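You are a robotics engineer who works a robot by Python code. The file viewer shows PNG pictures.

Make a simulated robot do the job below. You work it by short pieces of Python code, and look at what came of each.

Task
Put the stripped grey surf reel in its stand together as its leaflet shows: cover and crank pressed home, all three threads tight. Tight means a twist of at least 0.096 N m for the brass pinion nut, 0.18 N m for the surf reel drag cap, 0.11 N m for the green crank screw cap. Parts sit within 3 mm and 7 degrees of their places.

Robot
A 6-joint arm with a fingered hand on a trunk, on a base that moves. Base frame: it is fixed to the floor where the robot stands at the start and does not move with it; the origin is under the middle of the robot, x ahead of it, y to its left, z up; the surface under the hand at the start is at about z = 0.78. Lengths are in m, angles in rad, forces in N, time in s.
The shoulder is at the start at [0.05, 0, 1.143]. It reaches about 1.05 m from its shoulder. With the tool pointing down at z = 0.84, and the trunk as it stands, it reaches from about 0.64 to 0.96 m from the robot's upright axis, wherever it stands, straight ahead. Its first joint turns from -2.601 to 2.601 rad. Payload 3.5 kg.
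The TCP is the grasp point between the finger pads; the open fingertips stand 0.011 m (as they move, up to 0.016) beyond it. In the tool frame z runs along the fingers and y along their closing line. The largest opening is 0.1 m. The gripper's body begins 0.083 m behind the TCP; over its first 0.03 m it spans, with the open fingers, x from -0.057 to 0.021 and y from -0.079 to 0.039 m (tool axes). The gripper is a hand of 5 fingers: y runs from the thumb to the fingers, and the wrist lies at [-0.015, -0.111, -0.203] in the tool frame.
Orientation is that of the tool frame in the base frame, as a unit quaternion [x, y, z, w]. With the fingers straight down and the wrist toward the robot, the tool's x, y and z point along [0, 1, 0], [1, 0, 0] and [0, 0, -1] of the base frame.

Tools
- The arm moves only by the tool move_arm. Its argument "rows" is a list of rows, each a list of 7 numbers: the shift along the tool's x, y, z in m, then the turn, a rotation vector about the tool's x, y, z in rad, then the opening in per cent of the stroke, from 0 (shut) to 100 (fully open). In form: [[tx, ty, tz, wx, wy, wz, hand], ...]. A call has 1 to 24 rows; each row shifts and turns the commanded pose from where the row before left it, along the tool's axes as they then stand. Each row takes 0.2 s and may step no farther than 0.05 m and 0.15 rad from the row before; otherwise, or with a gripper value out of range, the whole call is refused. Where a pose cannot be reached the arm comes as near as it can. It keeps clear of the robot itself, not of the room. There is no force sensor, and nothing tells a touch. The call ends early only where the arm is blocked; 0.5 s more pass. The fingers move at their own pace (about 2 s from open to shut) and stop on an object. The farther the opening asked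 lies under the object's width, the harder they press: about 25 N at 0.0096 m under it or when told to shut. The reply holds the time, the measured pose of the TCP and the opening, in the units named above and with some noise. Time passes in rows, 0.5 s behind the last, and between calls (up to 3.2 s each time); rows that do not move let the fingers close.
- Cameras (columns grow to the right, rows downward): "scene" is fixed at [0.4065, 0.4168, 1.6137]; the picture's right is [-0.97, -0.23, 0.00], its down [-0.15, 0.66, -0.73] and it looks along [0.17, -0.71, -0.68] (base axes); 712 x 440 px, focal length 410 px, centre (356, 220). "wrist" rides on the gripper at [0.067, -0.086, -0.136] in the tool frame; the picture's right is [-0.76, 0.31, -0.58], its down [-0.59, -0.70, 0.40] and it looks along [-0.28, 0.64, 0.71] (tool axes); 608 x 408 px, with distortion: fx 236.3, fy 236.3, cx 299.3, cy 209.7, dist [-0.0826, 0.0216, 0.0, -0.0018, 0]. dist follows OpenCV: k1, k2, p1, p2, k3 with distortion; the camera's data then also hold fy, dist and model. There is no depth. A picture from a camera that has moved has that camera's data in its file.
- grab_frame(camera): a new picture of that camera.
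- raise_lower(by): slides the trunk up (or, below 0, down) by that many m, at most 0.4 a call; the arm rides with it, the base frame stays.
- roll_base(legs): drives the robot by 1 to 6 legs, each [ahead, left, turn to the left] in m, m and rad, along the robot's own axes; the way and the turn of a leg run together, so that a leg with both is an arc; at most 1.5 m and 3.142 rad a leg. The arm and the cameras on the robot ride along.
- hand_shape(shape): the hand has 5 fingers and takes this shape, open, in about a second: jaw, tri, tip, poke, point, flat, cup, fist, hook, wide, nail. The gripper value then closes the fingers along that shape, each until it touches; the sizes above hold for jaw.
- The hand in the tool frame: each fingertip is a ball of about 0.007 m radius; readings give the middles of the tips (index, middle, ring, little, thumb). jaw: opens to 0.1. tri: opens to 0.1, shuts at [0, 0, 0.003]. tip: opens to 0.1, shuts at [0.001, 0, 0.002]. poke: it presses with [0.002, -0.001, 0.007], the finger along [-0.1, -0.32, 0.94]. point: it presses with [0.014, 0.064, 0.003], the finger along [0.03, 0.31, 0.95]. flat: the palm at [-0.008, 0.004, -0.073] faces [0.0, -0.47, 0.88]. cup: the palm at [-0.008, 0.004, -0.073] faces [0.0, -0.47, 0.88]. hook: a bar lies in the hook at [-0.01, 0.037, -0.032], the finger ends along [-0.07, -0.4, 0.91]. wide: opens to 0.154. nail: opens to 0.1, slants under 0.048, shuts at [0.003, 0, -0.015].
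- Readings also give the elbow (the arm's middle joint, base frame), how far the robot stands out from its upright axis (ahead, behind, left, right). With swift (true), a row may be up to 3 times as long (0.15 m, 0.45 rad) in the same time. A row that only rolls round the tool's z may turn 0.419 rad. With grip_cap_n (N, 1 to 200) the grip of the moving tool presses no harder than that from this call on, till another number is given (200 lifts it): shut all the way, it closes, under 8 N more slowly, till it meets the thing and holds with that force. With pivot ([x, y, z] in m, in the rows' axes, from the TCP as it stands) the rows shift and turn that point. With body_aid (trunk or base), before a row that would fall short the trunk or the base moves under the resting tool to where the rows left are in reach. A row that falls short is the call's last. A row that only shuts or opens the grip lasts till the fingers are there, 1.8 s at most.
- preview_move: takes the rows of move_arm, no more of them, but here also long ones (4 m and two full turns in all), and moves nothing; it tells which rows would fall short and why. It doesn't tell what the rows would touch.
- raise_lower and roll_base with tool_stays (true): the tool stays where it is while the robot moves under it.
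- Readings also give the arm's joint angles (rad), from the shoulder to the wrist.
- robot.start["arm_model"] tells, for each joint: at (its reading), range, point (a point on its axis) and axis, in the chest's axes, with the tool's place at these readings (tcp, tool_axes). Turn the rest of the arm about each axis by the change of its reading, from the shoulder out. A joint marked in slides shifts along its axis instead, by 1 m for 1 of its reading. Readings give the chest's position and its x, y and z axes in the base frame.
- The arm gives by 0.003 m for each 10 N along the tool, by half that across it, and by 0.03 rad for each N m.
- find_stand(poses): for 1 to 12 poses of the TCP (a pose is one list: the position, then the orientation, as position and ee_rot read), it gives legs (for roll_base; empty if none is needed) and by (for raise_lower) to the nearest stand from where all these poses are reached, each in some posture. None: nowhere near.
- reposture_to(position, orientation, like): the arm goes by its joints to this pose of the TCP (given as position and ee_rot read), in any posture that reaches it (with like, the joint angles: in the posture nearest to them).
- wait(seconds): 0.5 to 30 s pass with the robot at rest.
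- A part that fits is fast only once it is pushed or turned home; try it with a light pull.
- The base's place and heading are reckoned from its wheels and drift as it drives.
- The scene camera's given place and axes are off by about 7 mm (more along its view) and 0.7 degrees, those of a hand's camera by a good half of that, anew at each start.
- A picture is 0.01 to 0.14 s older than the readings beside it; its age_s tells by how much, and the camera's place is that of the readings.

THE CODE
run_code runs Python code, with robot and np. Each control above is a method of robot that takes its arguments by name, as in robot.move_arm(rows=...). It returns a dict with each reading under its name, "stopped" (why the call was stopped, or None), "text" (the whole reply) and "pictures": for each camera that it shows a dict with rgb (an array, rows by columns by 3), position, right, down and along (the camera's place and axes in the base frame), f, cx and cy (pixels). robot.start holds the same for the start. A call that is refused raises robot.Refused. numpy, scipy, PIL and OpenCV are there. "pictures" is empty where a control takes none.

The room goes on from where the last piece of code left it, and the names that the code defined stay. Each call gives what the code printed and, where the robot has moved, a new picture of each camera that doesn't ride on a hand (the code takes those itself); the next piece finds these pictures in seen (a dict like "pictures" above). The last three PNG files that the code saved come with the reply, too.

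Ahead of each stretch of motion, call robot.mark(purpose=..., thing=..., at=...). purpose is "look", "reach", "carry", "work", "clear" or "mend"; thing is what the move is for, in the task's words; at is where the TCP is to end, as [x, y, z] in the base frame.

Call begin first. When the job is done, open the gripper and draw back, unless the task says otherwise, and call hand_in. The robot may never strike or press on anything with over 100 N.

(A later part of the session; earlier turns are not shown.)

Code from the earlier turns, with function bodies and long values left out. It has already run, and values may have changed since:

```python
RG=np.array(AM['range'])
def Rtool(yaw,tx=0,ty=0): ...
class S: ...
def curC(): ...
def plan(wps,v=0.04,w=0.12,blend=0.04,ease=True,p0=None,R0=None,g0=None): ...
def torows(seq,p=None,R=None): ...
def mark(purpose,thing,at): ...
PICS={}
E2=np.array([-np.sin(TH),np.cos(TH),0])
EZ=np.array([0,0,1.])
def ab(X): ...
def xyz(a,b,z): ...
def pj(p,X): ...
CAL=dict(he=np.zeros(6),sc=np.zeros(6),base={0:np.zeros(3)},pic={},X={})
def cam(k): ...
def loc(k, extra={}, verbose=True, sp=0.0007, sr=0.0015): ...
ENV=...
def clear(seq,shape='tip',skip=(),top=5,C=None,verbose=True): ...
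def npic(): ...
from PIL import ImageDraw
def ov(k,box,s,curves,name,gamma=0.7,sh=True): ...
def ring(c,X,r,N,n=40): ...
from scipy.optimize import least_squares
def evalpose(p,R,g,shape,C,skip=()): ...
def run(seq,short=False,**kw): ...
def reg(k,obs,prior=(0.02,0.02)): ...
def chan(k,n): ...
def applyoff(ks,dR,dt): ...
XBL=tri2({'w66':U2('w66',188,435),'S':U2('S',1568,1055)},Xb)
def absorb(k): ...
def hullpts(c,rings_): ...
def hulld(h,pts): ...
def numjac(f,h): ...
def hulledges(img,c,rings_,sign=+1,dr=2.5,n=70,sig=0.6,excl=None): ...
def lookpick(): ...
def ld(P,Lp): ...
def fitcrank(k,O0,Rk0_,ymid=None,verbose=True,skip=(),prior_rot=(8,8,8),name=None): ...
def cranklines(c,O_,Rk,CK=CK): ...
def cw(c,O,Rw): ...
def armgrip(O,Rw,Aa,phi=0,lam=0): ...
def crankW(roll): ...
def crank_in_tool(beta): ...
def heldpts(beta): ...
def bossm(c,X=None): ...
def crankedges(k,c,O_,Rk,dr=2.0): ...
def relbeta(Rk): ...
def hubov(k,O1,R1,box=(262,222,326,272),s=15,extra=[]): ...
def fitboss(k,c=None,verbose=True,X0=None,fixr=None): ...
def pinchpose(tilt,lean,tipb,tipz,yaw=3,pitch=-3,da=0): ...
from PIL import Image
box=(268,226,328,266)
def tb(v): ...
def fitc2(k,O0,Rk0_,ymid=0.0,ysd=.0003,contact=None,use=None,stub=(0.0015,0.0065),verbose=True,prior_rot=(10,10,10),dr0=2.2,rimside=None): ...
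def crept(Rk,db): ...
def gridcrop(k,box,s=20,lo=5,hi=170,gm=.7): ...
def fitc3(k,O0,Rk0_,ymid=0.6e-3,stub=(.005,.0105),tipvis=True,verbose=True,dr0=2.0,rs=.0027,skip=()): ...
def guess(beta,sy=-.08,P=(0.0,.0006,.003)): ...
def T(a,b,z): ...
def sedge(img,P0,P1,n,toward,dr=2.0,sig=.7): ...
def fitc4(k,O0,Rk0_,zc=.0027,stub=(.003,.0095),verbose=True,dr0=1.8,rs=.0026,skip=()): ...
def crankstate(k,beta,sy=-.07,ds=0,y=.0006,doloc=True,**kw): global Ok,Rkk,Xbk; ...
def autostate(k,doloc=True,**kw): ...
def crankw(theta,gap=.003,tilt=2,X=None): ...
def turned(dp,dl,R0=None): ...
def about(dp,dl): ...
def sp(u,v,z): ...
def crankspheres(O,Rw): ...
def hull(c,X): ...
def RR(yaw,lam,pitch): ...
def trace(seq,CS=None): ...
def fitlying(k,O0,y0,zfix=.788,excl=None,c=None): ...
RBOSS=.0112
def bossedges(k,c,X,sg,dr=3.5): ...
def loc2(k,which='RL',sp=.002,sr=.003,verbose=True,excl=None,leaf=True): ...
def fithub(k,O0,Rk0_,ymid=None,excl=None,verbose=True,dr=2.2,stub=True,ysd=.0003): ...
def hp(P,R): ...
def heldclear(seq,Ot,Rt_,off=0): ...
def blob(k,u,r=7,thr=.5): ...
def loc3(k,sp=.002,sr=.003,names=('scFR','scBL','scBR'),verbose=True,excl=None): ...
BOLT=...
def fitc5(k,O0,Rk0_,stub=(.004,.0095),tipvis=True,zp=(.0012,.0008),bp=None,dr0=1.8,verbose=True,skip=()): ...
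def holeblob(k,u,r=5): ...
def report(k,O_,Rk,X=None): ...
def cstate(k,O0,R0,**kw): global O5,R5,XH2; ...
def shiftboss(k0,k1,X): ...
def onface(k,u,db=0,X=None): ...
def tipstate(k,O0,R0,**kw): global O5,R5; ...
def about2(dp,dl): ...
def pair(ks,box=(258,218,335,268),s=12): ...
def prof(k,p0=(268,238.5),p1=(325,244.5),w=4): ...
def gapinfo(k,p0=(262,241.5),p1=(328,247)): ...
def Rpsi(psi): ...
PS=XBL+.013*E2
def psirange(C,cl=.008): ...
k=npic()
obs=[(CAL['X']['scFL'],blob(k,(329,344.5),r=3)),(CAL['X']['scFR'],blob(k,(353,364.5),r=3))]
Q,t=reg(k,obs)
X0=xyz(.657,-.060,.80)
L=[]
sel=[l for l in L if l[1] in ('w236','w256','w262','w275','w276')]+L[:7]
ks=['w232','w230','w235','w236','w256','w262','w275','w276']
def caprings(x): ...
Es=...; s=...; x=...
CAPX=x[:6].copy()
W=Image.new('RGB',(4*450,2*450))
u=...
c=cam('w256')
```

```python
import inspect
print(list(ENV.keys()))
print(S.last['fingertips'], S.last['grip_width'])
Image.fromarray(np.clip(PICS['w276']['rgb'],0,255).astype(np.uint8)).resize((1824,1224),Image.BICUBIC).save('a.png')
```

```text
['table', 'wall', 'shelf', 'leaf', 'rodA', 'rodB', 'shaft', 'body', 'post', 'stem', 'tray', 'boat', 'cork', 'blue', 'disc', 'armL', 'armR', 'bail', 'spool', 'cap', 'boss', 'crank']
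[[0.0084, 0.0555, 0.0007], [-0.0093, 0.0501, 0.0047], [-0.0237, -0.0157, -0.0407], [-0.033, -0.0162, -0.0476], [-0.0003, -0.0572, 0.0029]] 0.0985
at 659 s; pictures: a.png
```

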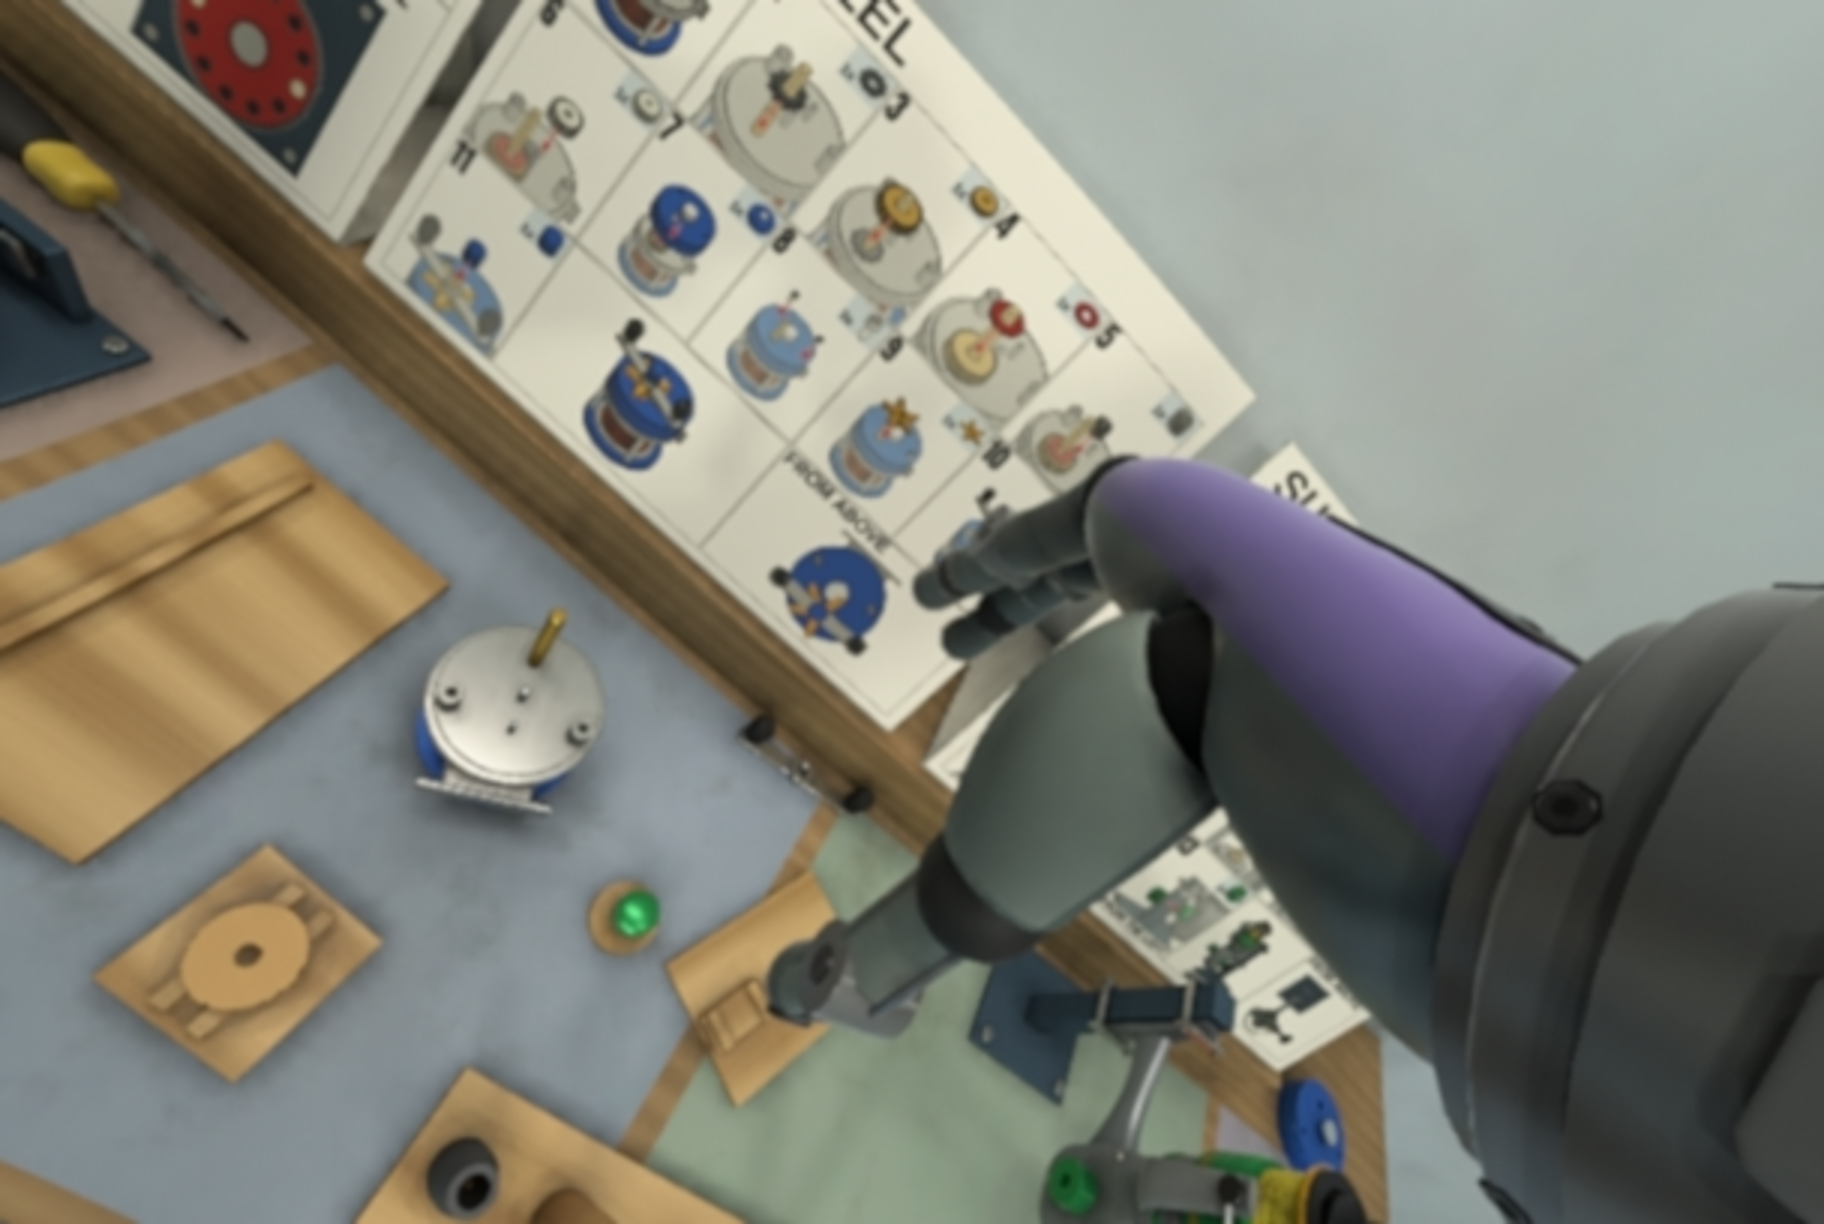

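```python
C=curC()
for psi,ok,e,c,q in psirange(C): print(psi,ok,round(e*1e3,1),c,q.round(2))
print(RG)
CP=xyz(CAPX[0],CAPX[1],0.8095)
for yw in (0,10,20,30,40,60):
    R=Rtool(yw-14)
    for dz in (0,.05,.12,.2):
        q,e,c3=evalpose(CP+dz*EZ,R,40,'tri',C)
        print(yw,dz,round(e*1e3,1),q.round(2),c3)
```

```text
-60 True 0.0 ('body', 14, 'index') [ 0.28  1.12  0.    0.1  -1.74 -0.52 -0.05]
-50 True 0.0 ('body', 13, 'index') [ 0.27  1.15  0.    0.1  -1.49 -0.56 -0.43]
-40 True 0.0 ('body', 13, 'index') [ 0.26  1.18  0.    0.11 -1.29 -0.63 -0.74]
-30 True 0.0 ('body', 12, 'index') [ 0.25  1.2   0.    0.12 -1.15 -0.73 -0.99]
-20 True 0.0 ('body', 13, 'index') [ 0.23  1.22  0.    0.13 -1.07 -0.84 -1.2 ]
-10 True 0.0 ('body', 13, 'middle') [ 0.22  1.23  0.    0.15 -1.02 -0.96 -1.37]
0 True 0.0 ('body', 12, 'middle') [ 0.21  1.24  0.    0.17 -1.   -1.08 -1.52]
10 True 0.0 ('body', 12, 'middle') [ 0.2   1.25  0.    0.19 -1.   -1.19 -1.65]
20 True 0.0 ('body', 12, 'middle') [ 0.19  1.24  0.    0.2  -1.02 -1.3  -1.78]
30 True 0.0 ('body', 13, 'middle') [ 0.18  1.24  0.    0.22 -1.04 -1.41 -1.9 ]
40 True 0.0 ('body', 14, 'thumb') [ 0.17  1.22  0.    0.24 -1.08 -1.51 -2.02]
50 True 0.0 ('body', 14, 'thumb') [ 0.17  1.21  0.    0.26 -1.13 -1.6  -2.15]
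60 True 0.0 ('body', 15, 'middle') [ 0.16  1.19  0.    0.27 -1.19 -1.68 -2.27]
70 True 0.0 ('body', 15, 'middle') [ 0.16  1.17  0.    0.28 -1.26 -1.75 -2.4 ]
80 True 0.0 ('shelf', 14, 'wrist') [0.16 1.15 0.   0.29 1.8  1.81 0.61]
90 False 0.0 ('shelf', 6, 'wrist') [0.16 1.13 0.   0.3  1.71 1.86 0.47]
100 True 0.0 ('shelf', 8, 'wrist') [0.16 1.1  0.   0.3  1.62 1.89 0.32]
110 False 0.0 ('table', 1, 'wrist') [0.16 1.08 0.   0.31 1.52 1.92 0.17]
120 False 0.0 ('table', -15, 'wrist') [0.17 1.05 0.   0.31 1.41 1.92 0.02]
130 False 0.0 ('table', -30, 'wrist') [ 0.18  1.03  0.    0.3   1.31  1.92 -0.13]
[[-2.5656  2.5656]
 [ 0.6632  2.4085]
 [ 0.      0.    ]
 [ 0.      0.3316]
 [-2.8623  2.8623]
 [-2.0071  2.0071]
 [-3.002   3.002 ]]
0 0 0.0 [ 0.23  1.19  0.    0.04  0.41 -0.63 -0.66] [('table', 19, 'middle'), ('cork', 54, 'flange'), ('boat', 57, 'index')]
0 0.05 0.0 [ 0.23  1.29  0.    0.03  0.36 -0.71 -0.6 ] [('boat', 58, 'index'), ('table', 70, 'middle'), ('cork', 79, 'thumb')]
0 0.12 0.0 [ 0.23  1.42  0.    0.01  0.32 -0.84 -0.54] [('boat', 87, 'index'), ('cork', 103, 'thumb'), ('table', 139, 'middle')]
0 0.2 0.0 [ 0.23  1.59  0.    0.01  0.28 -1.   -0.48] [('boat', 151, 'index'), ('cork', 154, 'thumb'), ('leaf', 192, 'middle')]
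10 0 0.0 [ 0.26  1.2   0.    0.05  0.54 -0.72 -0.93] [('table', 19, 'middle'), ('boat', 51, 'index'), ('cork', 52, 'flange')]
10 0.05 0.0 [ 0.26  1.29  0.    0.04  0.5  -0.8  -0.86] [('boat', 54, 'index'), ('table', 70, 'middle'), ('cork', 76, 'thumb')]
10 0.12 0.0 [ 0.26  1.43  0.    0.02  0.44 -0.92 -0.78] [('boat', 85, 'index'), ('cork', 101, 'thumb'), ('table', 139, 'middle')]
10 0.2 0.0 [ 0.26  1.59  0.    0.02  0.4  -1.07 -0.7 ] [('boat', 148, 'index'), ('cork', 152, 'thumb'), ('leaf', 191, 'middle')]
20 0 0.0 [ 0.29  1.21  0.    0.07  0.63 -0.83 -1.14] [('table', 19, 'middle'), ('boat', 47, 'index'), ('cork', 53, 'flange')]
20 0.05 0.0 [ 0.29  1.3   0.    0.05  0.58 -0.91 -1.08] [('boat', 50, 'index'), ('table', 70, 'middle'), ('cork', 74, 'thumb')]
20 0.12 0.0 [ 0.29  1.43  0.    0.04  0.54 -1.02 -0.99] [('boat', 82, 'index'), ('cork', 101, 'thumb'), ('table', 139, 'middle')]
20 0.2 0.0 [ 0.29  1.59  0.    0.03  0.49 -1.15 -0.91] [('boat', 146, 'index'), ('cork', 152, 'thumb'), ('leaf', 191, 'middle')]
30 0 0.0 [ 0.31  1.22  0.    0.08  0.67 -0.95 -1.32] [('table', 19, 'middle'), ('boat', 43, 'index'), ('cork', 56, 'flange')]
30 0.05 0.0 [ 0.31  1.31  0.    0.07  0.64 -1.02 -1.26] [('boat', 47, 'index'), ('table', 70, 'middle'), ('cork', 73, 'thumb')]
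30 0.12 0.0 [ 0.31  1.44  0.    0.05  0.6  -1.13 -1.17] [('boat', 80, 'index'), ('cork', 101, 'thumb'), ('table', 139, 'middle')]
30 0.2 0.0 [ 0.31  1.59  0.    0.05  0.56 -1.25 -1.09] [('boat', 145, 'index'), ('cork', 152, 'thumb'), ('leaf', 191, 'middle')]
40 0 0.0 [ 0.32  1.23  0.    0.1   0.69 -1.07 -1.47] [('table', 19, 'middle'), ('boat', 40, 'index'), ('cork', 61, 'flange')]
40 0.05 0.0 [ 0.32  1.32  0.    0.09  0.66 -1.14 -1.42] [('boat', 45, 'index'), ('table', 70, 'middle'), ('cork', 75, 'thumb')]
40 0.12 0.0 [ 0.32  1.44  0.    0.07  0.63 -1.24 -1.34] [('boat', 79, 'index'), ('cork', 101, 'thumb'), ('table', 139, 'middle')]
40 0.2 0.0 [ 0.32  1.59  0.    0.07  0.61 -1.35 -1.25] [('boat', 144, 'index'), ('cork', 152, 'thumb'), ('leaf', 193, 'middle')]
60 0 0.0 [ 0.32  1.25  0.    0.14  0.68 -1.3  -1.74] [('table', 19, 'middle'), ('boat', 38, 'index'), ('cork', 53, 'camera')]
60 0.05 0.0 [ 0.32  1.33  0.    0.12  0.66 -1.36 -1.69] [('boat', 44, 'index'), ('table', 70, 'middle'), ('cork', 83, 'thumb')]
60 0.12 0.0 [ 0.32  1.45  0.    0.11  0.65 -1.45 -1.62] [('boat', 79, 'index'), ('cork', 106, 'thumb'), ('table', 139, 'middle')]
60 0.2 0.0 [ 0.32  1.58  0.    0.11  0.65 -1.56 -1.54] [('boat', 145, 'middle'), ('cork', 156, 'thumb'), ('leaf', 197, 'middle')]
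at 659 s; pictures: none, as the robot has not moved
```

```python
RG_=Rtool(22-14)
CP=xyz(CAPX[0],CAPX[1],0.8095)
seq=plan([(CP+.05*EZ,RG_,44,.04)])
clear(seq,'tri')
print(robot.preview_move(rows=torows(seq))['text'][:200])
mark('reach','green crank screw cap',CP)
r=run(seq)
k=npic(); loc(k,sp=.002,sr=.003)
c=cam(k); u=pj(c,xyz(CAPX[0],CAPX[1],.805)[None])[0]; print(u)
box=(int(u[0])-50,int(u[1])-45,int(u[0])+50,int(u[1])+45)
ov(k,box,12,[hullpts(c,caprings(CAPX))[:,0,:]],'a.png')
Image.fromarray(np.clip(PICS[k]['rgb'],0,255).astype(np.uint8)).resize((1216,816),Image.BICUBIC).save('b.png')
```

```text
clear: boat 48(index@5), table 70(middle@6), cork 73(thumb@6), shelf 124(middle@5), leaf 132(middle@5)
every row is in reach
fingertips at the last pose, as now bent (base frame): [[0.666, -0.193, 0.859], [0.665, -0.21, 0.854], [0.6, -0.234, 0.9], [0.601, -0.243, 0.907], [0.556, -0.216, 0.856]]
t 661.2 pos [ 0.6169 -0.2171  0.857 ] err mm [-1.3  0.1 -2.5] rot err [ 0.08  0.09 -0.23] w 0.0488 q [0.29, 1.299, 0.0, 0.054, 0.593, -0.927, -1.114] stop None
w277 tips [0.0087, 0.0298, 0.0033] [0.0003, -0.0329, 0.0027]
Traceback (most recent call last):
  File "code423", line 8, in <module>
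    k=npic(); loc(k,sp=.002,sr=.003)
              ~~~^^^^^^^^^^^^^^^^^^^
  File "code37", line 10, in loc
    s=least_squares(f,np.zeros(6),loss='soft_l1',f_scale=2,x_scale=.001);f(s.x);e=pj(cam(k),X)-uv
  File "code37", line 9, in f
    CAL['pic'][k]=x;return np.r_[((pj(cam(k),X)-uv)*w).ravel(),x[:3]/sp,x[3:]/sr]
                                   ~~^^^^^^^^^^
  File "code15", line 3, in pj
    c=(np.atleast_2d(X)-p['position'])@Rc(p);x=c[:,0]/c[:,2];y=c[:,1]/c[:,2];r2=x*x+y*y;D=KD(p)[1]
       ~~~~~~~~~~~~~~~~^~~~~~~~~~~~~~
ValueError: operands could not be broadcast together with shapes (1,0) (3,)
at 661 s; pictures: scene
```

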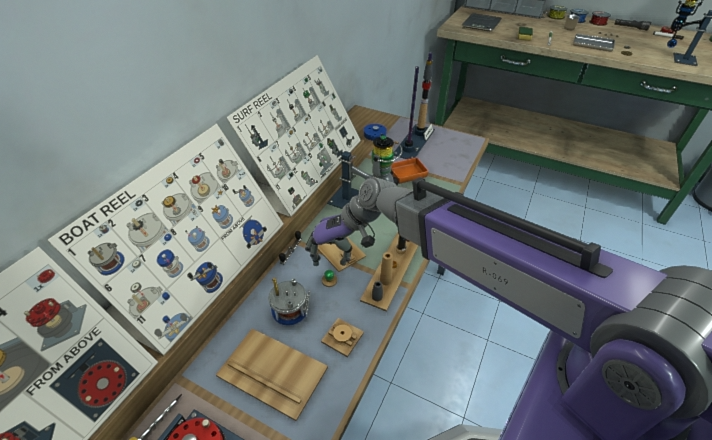

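```python
CAL['pic'][k]=np.zeros(6)
c=cam(k); u=pj(c,xyz(CAPX[0],CAPX[1],.805)[None])[0]; print(u)
box=(int(u[0])-50,int(u[1])-45,int(u[0])+50,int(u[1])+45)
ov(k,box,12,[hullpts(c,caprings(CAPX))[:,0,:]],'a.png')
Image.fromarray(np.clip(PICS[k]['rgb'],0,255).astype(np.uint8)).resize((1216,816),Image.BICUBIC).save('b.png')
print(tb(PICS[k]['tcp']-PICS[k]['cp'])*1e3)
```

```text
[266.1718 264.3167]
[-1.3152 -0.1833 -2.5   ]
at 661 s; pictures: a.png, b.png
```

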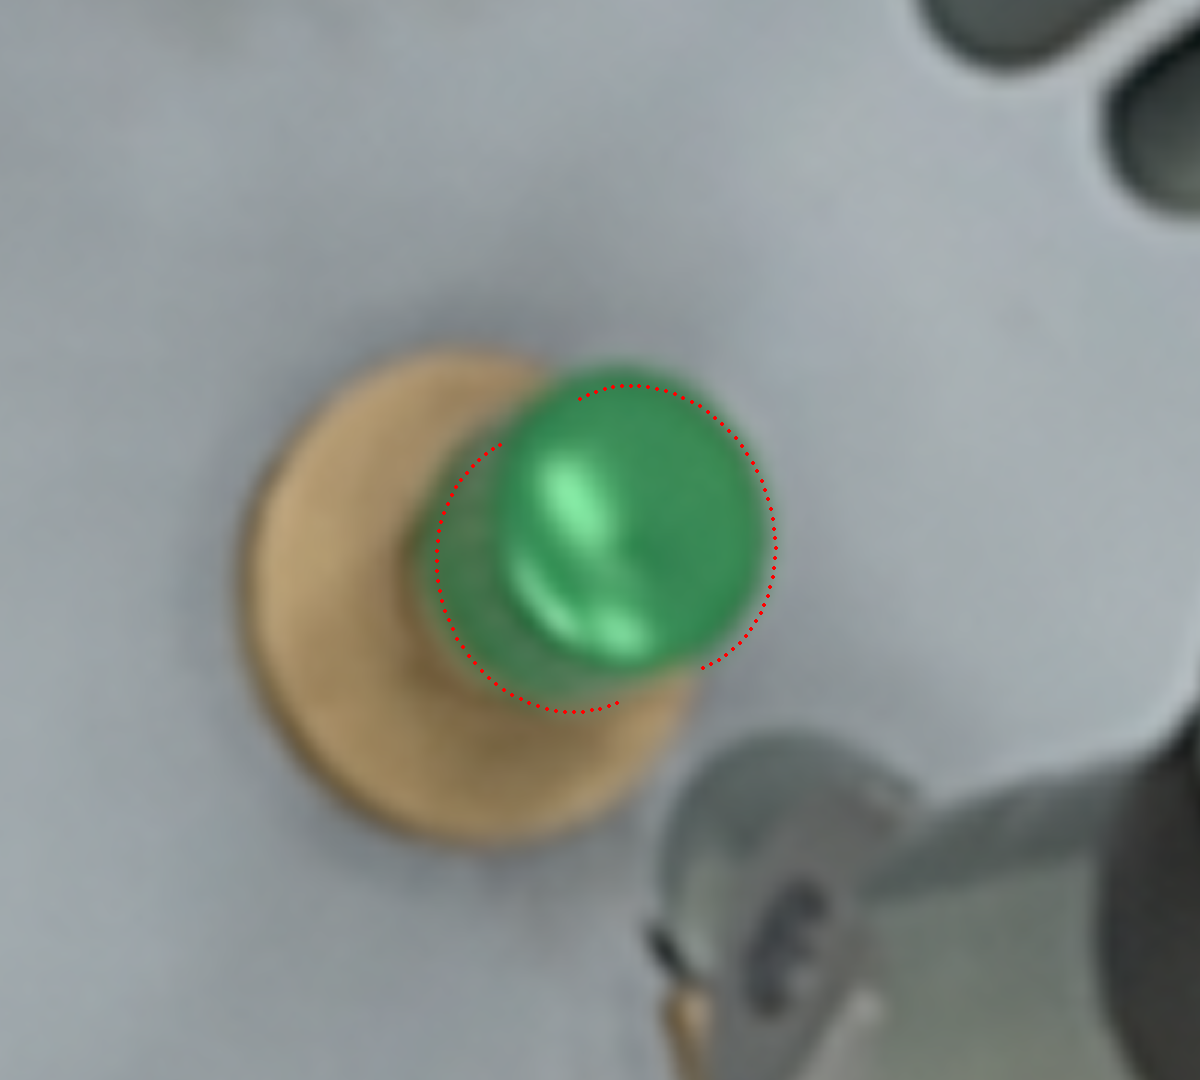

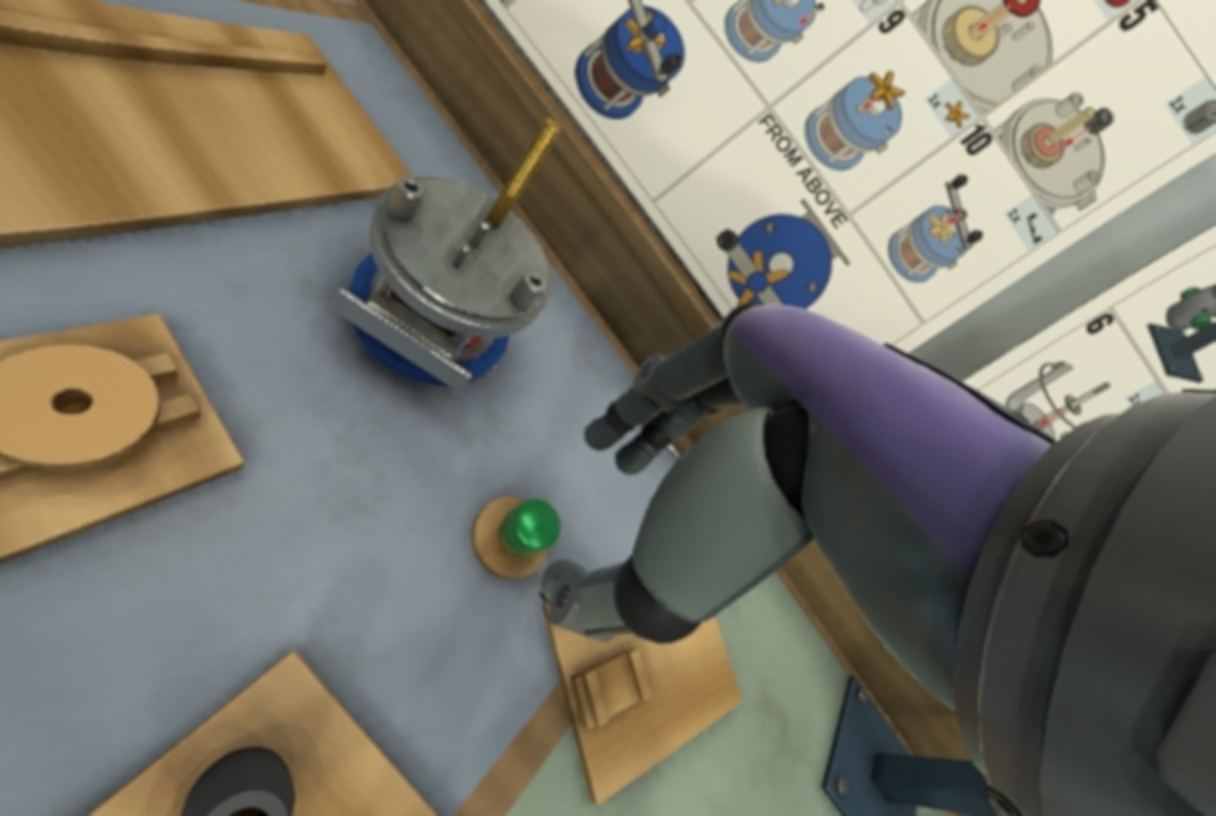

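```python
def fitcap(k,x0,free=(0,1),dr=3.0):
    x=np.array(x0,float); c=cam(k); g=chan(k,'gr')
    for it in range(3):
        e=hulledges(g,c,caprings(x),sign=-1,dr=dr if it==0 else 1.8,n=70)
        def f(y):
            z=x.copy(); z[list(free)]=y; return hulld(hullpts(c,caprings(z)),e)
        s=least_squares(f,x[list(free)],jac=numjac(f,np.full(len(free),5e-5)),loss='soft_l1',x_scale=.001); x[list(free)]=s.x
    print(k,'cap',(x*1e3).round(1),'rms',s.fun.std().round(2),'mean',s.fun.mean().round(2),len(e)); return x,e
x1,e1=fitcap(k,CAPX)
x2,e2=fitcap(k,CAPX,free=(0,1,2))
x3,e3=fitcap(k,x1,free=(0,1,3,4))
# disc
rb=chan(k,'r')-chan(k,'b')
y=np.array([x1[0],x1[1],.785,.018])
dr_=lambda y:[(xyz(y[0],y[1],y[2]),y[3],EZ),(xyz(y[0],y[1],.781),y[3],EZ)]
uc=pj(c,xyz(x1[0],x1[1],.805)[None])[0]
for it in range(4):
    e=hulledges(rb,c,dr_(y),sign=-1,dr=4 if it<2 else 2,n=80,excl=lambda p:np.linalg.norm(p-uc)<17 or p[0]>270)
    f=lambda z:hulld(hullpts(c,dr_(np.r_[z[0],z[1],y[2],z[2]])),e)
    s=least_squares(f,y[[0,1,3]],jac=numjac(f,np.full(3,5e-5)),loss='soft_l1',x_scale=.001); y[[0,1,3]]=s.x
print('disc',(y*1e3).round(1),s.fun.std(),len(e))
ov(k,box,12,[hullpts(c,caprings(x1))[:,0,:],e1,hullpts(c,dr_(y))[:,0,:],e],'a.png')
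```

```text
w277 cap [652.1 -59.7 798.2  13.3  10.9   2. ] rms 0.37 mean 0.15 70
w277 cap [651.  -59.5 800.1  13.3  10.9   2. ] rms 0.32 mean 0.0 69
w277 cap [652.3 -59.7 798.2  12.9  11.2   2. ] rms 0.33 mean -0.0 70
disc [653.9 -60.2 785.   20. ] 0.2957915737416345 52
at 661 s; pictures: a.png
```

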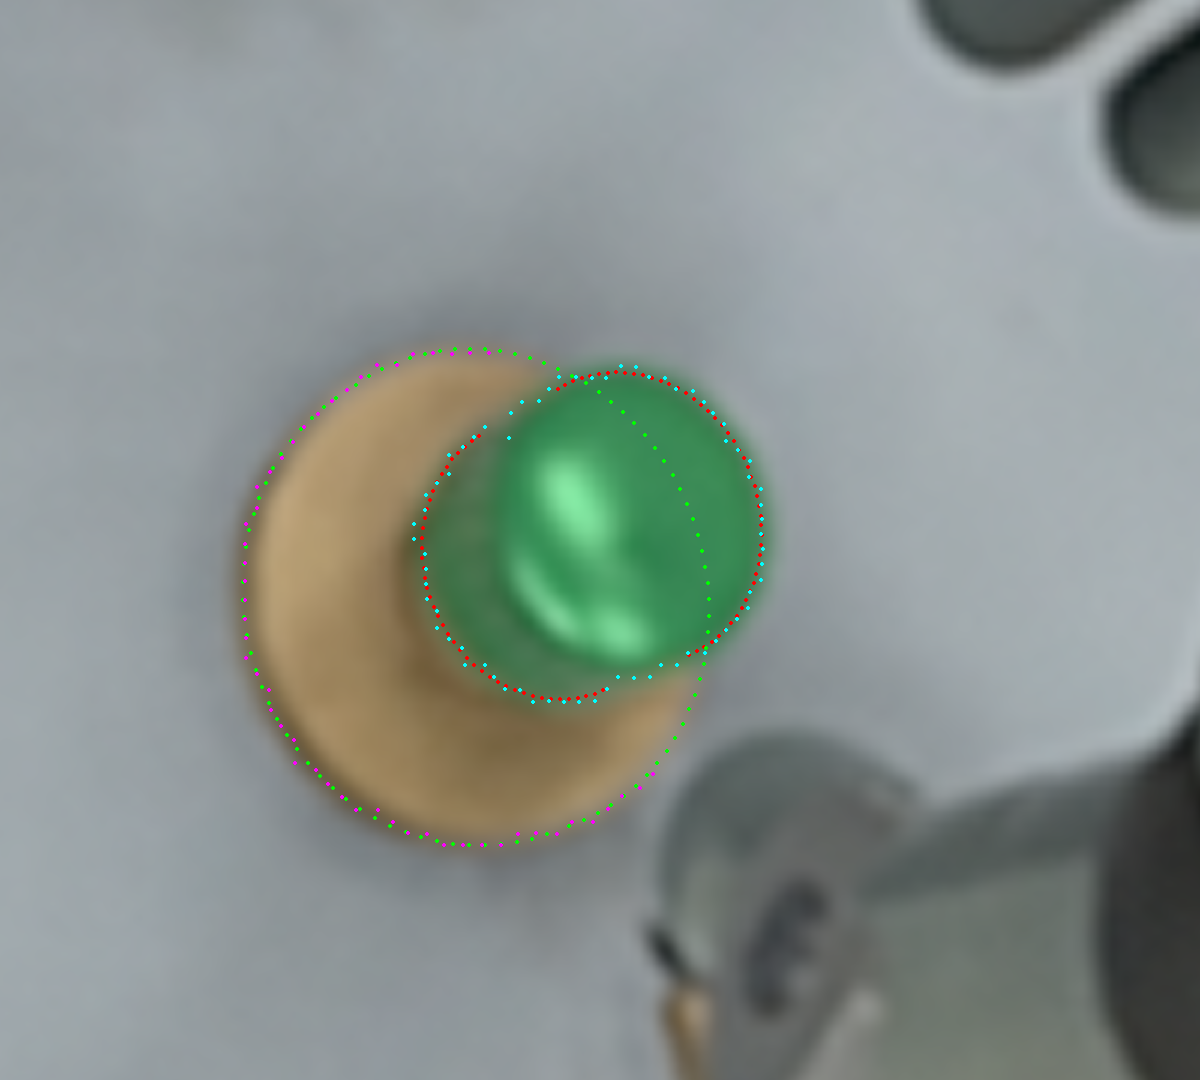

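```python
CPc=xyz(.6526,-.0593,.8118)
seq=plan([(CPc,RG_,33,.02)])
mark('reach','green crank screw cap',CPc)
r=run(seq)
k=npic(); CAL['pic'][k]=np.zeros(6); c=cam(k)
print('rep-cmd',(tb(PICS[k]['tcp']-PICS[k]['cp'])*1e3).round(1), r['fingertips'])
x0=x1.copy(); x0[:3]=[.6513,-.0595,.7996]
u=pj(c,xyz(x0[0],x0[1],.806)[None])[0]; box=(int(u[0])-55,int(u[1])-50,int(u[0])+55,int(u[1])+45)
ov(k,box,12,[hullpts(c,caprings(x0))[:,0,:]],'a.png')
print('cap in tool', (PICS[k]['Rt'].T@(xyz(x0[0],x0[1],.806)-PICS[k]['tcp'])*1e3).round(1))
```

```text
t 662.3 pos [ 0.6186 -0.2136  0.8107] err mm [-0.2  1.8 -1.1] rot err [ 0.08  0.09 -0.23] w 0.0338 q [0.283, 1.215, 0.0, 0.068, 0.63, -0.855, -1.168] stop None
w278 tips [0.0089, 0.0221, 0.004] [0.0006, -0.0239, 0.0023]
rep-cmd [-0.7  1.7 -1.1] [[0.0089, 0.0221, 0.004], [-0.0088, 0.0218, 0.0029], [-0.0233, -0.0161, -0.0414], [-0.0334, -0.0159, -0.0491], [0.0006, -0.0239, 0.0023]]
cap in tool [-1.6 -1.3  4.7]
at 662 s; pictures: scene, a.png
```

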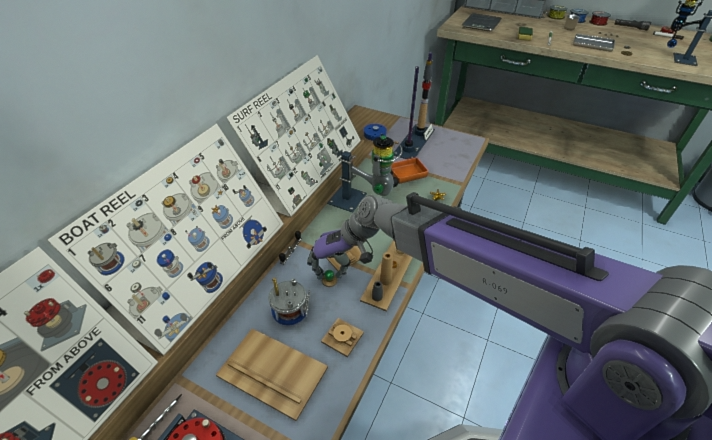

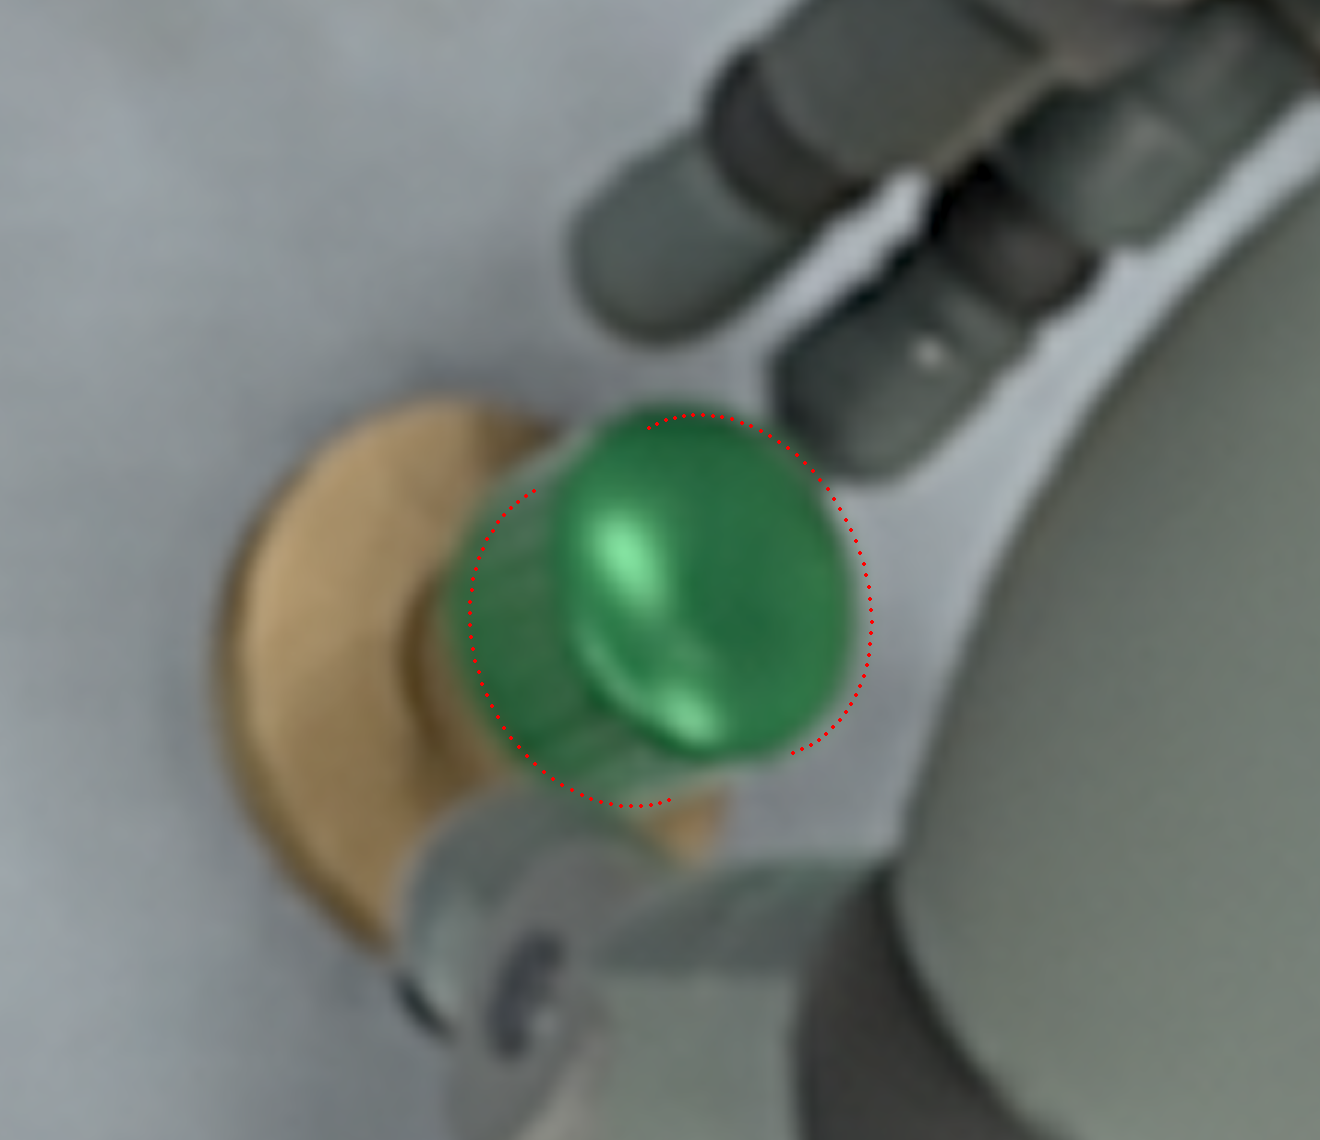

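```python
def fitcap(k,x0,free=(0,1),dr=3.0,excl=None):
    x=np.array(x0,float); c=cam(k); g=chan(k,'gr')
    for it in range(3):
        e=hulledges(g,c,caprings(x),sign=-1,dr=dr if it==0 else 1.8,n=70,excl=excl)
        def f(y):
            z=x.copy(); z[list(free)]=y; return hulld(hullpts(c,caprings(z)),e)
        s=least_squares(f,x[list(free)],jac=numjac(f,np.full(len(free),5e-5)),loss='soft_l1',x_scale=.001); x[list(free)]=s.x
    print(k,'cap',(x*1e3).round(1),'rms',s.fun.std().round(2),'mean',s.fun.mean().round(2),len(e),'mid in tool',(PICS[k]['Rt'].T@(xyz(x[0],x[1],x[2]+x[3]/2)-PICS[k]['tcp'])*1e3).round(1)); return x,e
uth=np.array([box[0]+560/12,box[1]+850/12]); ex=lambda p:np.linalg.norm(p-uth)<9
xa,ea=fitcap(k,x0,excl=ex)
xb,eb=fitcap(k,x0,free=(0,1,2),excl=ex)
xc,ec=fitcap(k,xa,free=(0,1,3,4),excl=ex)
ov(k,box,12,[hullpts(c,caprings(xa))[:,0,:],ea],'a.png')
for t in PICS[k]['tips'][[0,1,4]]:
    print(pj(c,(PICS[k]['tcp']+PICS[k]['Rt']@t)[None])[0]*12-np.array(box[:2])*12)
```

```text
w278 cap [650.3 -58.2 799.6  13.3  10.9   2. ] rms 0.42 mean 0.16 62 mid in tool [-0.  -1.7  4.5]
w278 cap [649.4 -58.1 800.7  13.3  10.9   2. ] rms 0.4 mean 0.0 62 mid in tool [ 0.5 -2.5  3.3]
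w278 cap [650.2 -58.3 799.6  13.5  11.    2. ] rms 0.38 mean -0.0 62 mid in tool [-0.1 -1.8  4.3]
[660.781 238.362]
[862.9095 383.0216]
[536.9974 894.8151]
at 662 s; pictures: a.png
```

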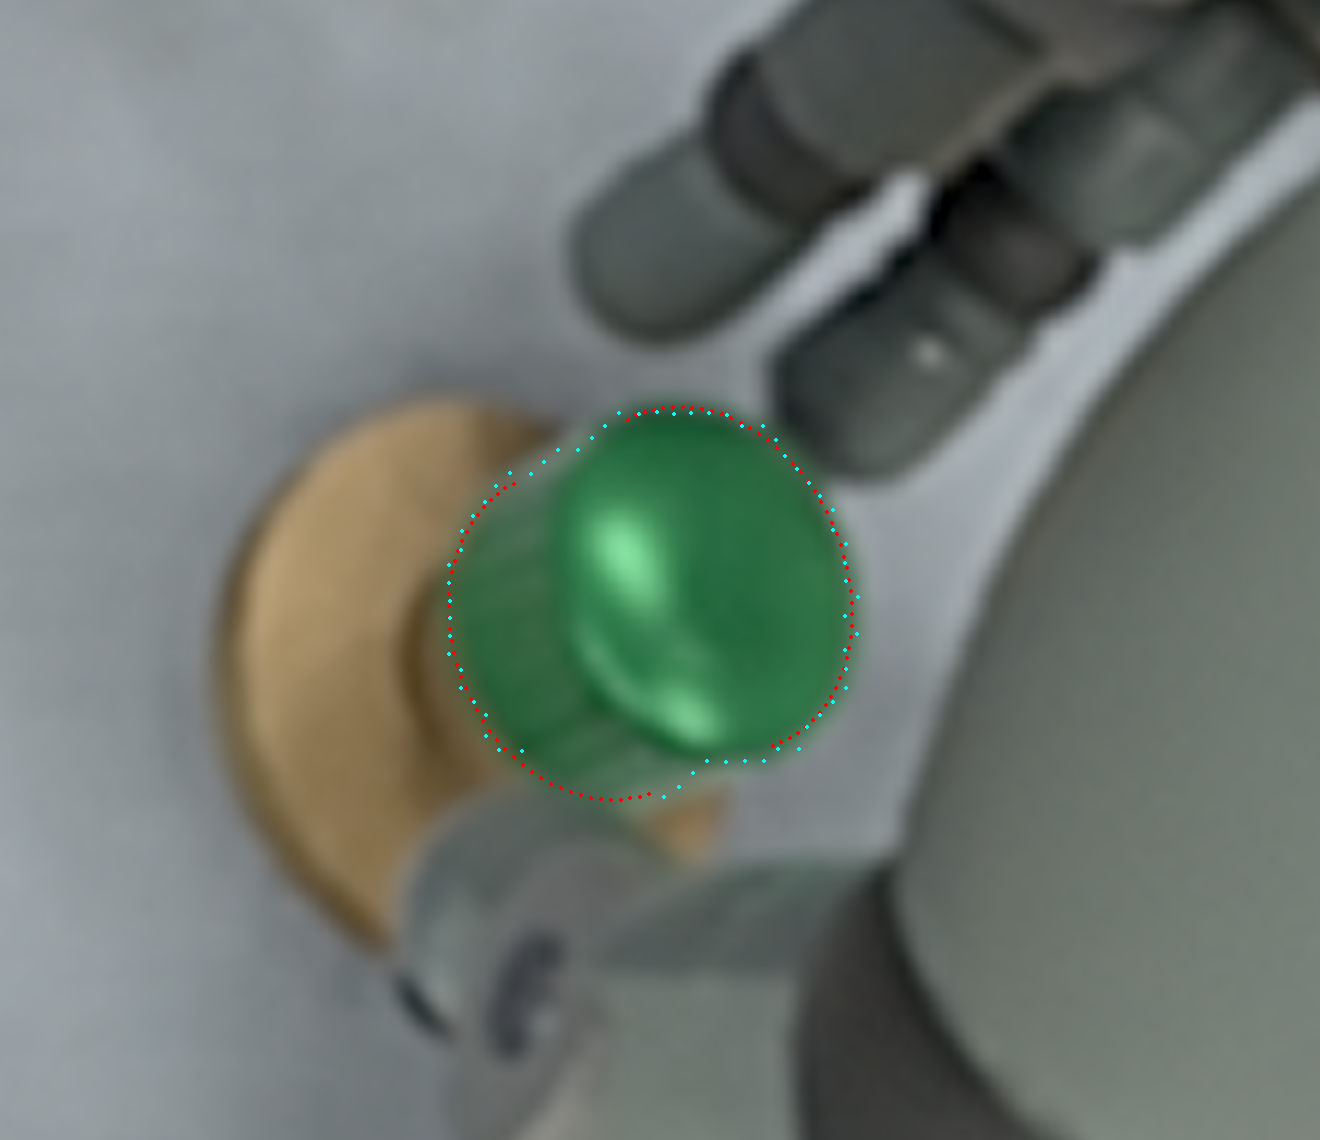

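```python
p1=S.p+S.R@np.array([0.0002,-.002,.0008])
mark('reach','green crank screw cap',p1)
r=run([(p1,S.R,29),(p1,S.R,27),(p1,S.R,0)],grip_cap_n=15)
print(r['fingertips'])
k=npic(); CAL['pic'][k]=np.zeros(6); c=cam(k)
xd,ed=fitcap(k,xa,excl=ex)
ov(k,box,12,[hullpts(c,caprings(xd))[:,0,:]],'a.png')
```

```text
t 664.2 pos [ 0.6169 -0.2153  0.8111] err mm [0.1 0.2 0.1] rot err [ 0.08  0.09 -0.23] w 0.0156 q [0.286, 1.215, 0.0, 0.066, 0.63, -0.857, -1.171] stop None
[[0.0092, 0.0135, 0.0031], [-0.0088, 0.0158, 0.0025], [-0.023, -0.0178, -0.0471], [-0.0303, -0.0165, -0.0559], [0.0, -0.0162, 0.0021]]
w279 tips [0.0092, 0.0135, 0.0031] [0.0, -0.0162, 0.0021]
w279 cap [649.9 -60.3 799.6  13.3  10.9   2. ] rms 0.52 mean -0.11 45 mid in tool [-0.3 -1.   4.9]
at 664 s; pictures: scene, a.png
```

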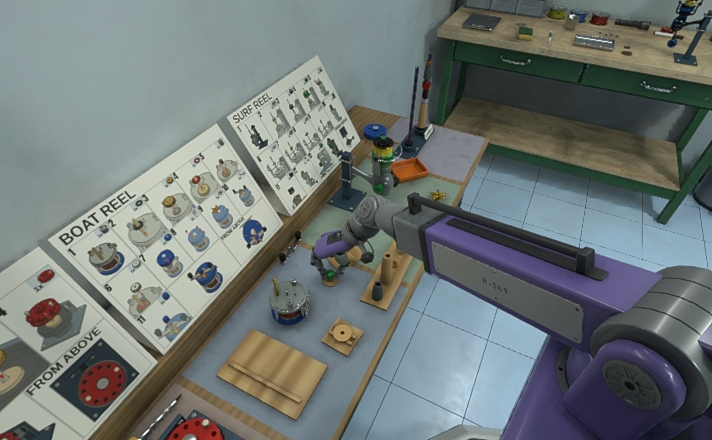

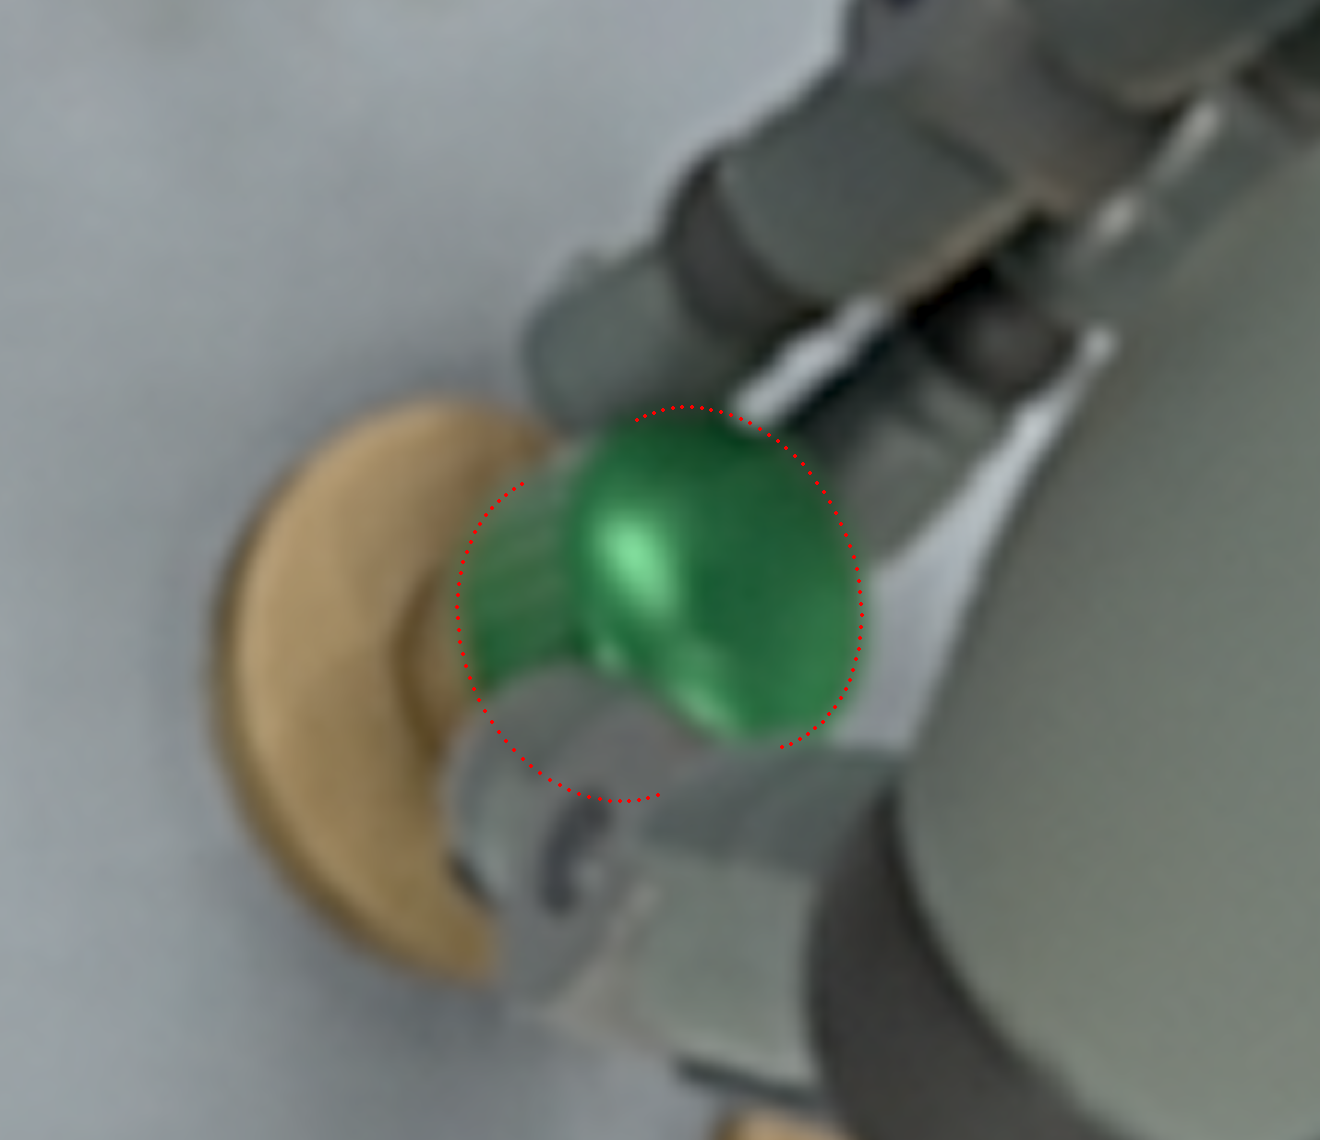

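```python
p2=S.p+.035*EZ
mark('carry','green crank screw cap',PS)
r=run([(S.p+d*EZ,S.R,0) for d in (.002,.006,.012,.022,.035)])
print(r['fingertips'])
k=npic(); CAL['pic'][k]=np.zeros(6); c=cam(k)
box2=(box[0]-20,box[1],box[2]+10,box[3]+20)
ov(k,box2,10,[],'a.png')
```

```text
t 665.6 pos [ 0.6169 -0.2153  0.8441] err mm [ 0.1  0.2 -1.9] rot err [ 0.08  0.09 -0.23] w 0.015 q [0.288, 1.274, 0.0, 0.056, 0.602, -0.906, -1.126] stop None
[[0.0092, 0.0135, 0.0031], [-0.0088, 0.0158, 0.0025], [-0.0233, -0.0196, -0.0546], [-0.032, -0.0167, -0.063], [0.0, -0.0162, 0.0021]]
w280 tips [0.0092, 0.0135, 0.0031] [0.0, -0.0162, 0.0021]
at 666 s; pictures: scene, a.png
```

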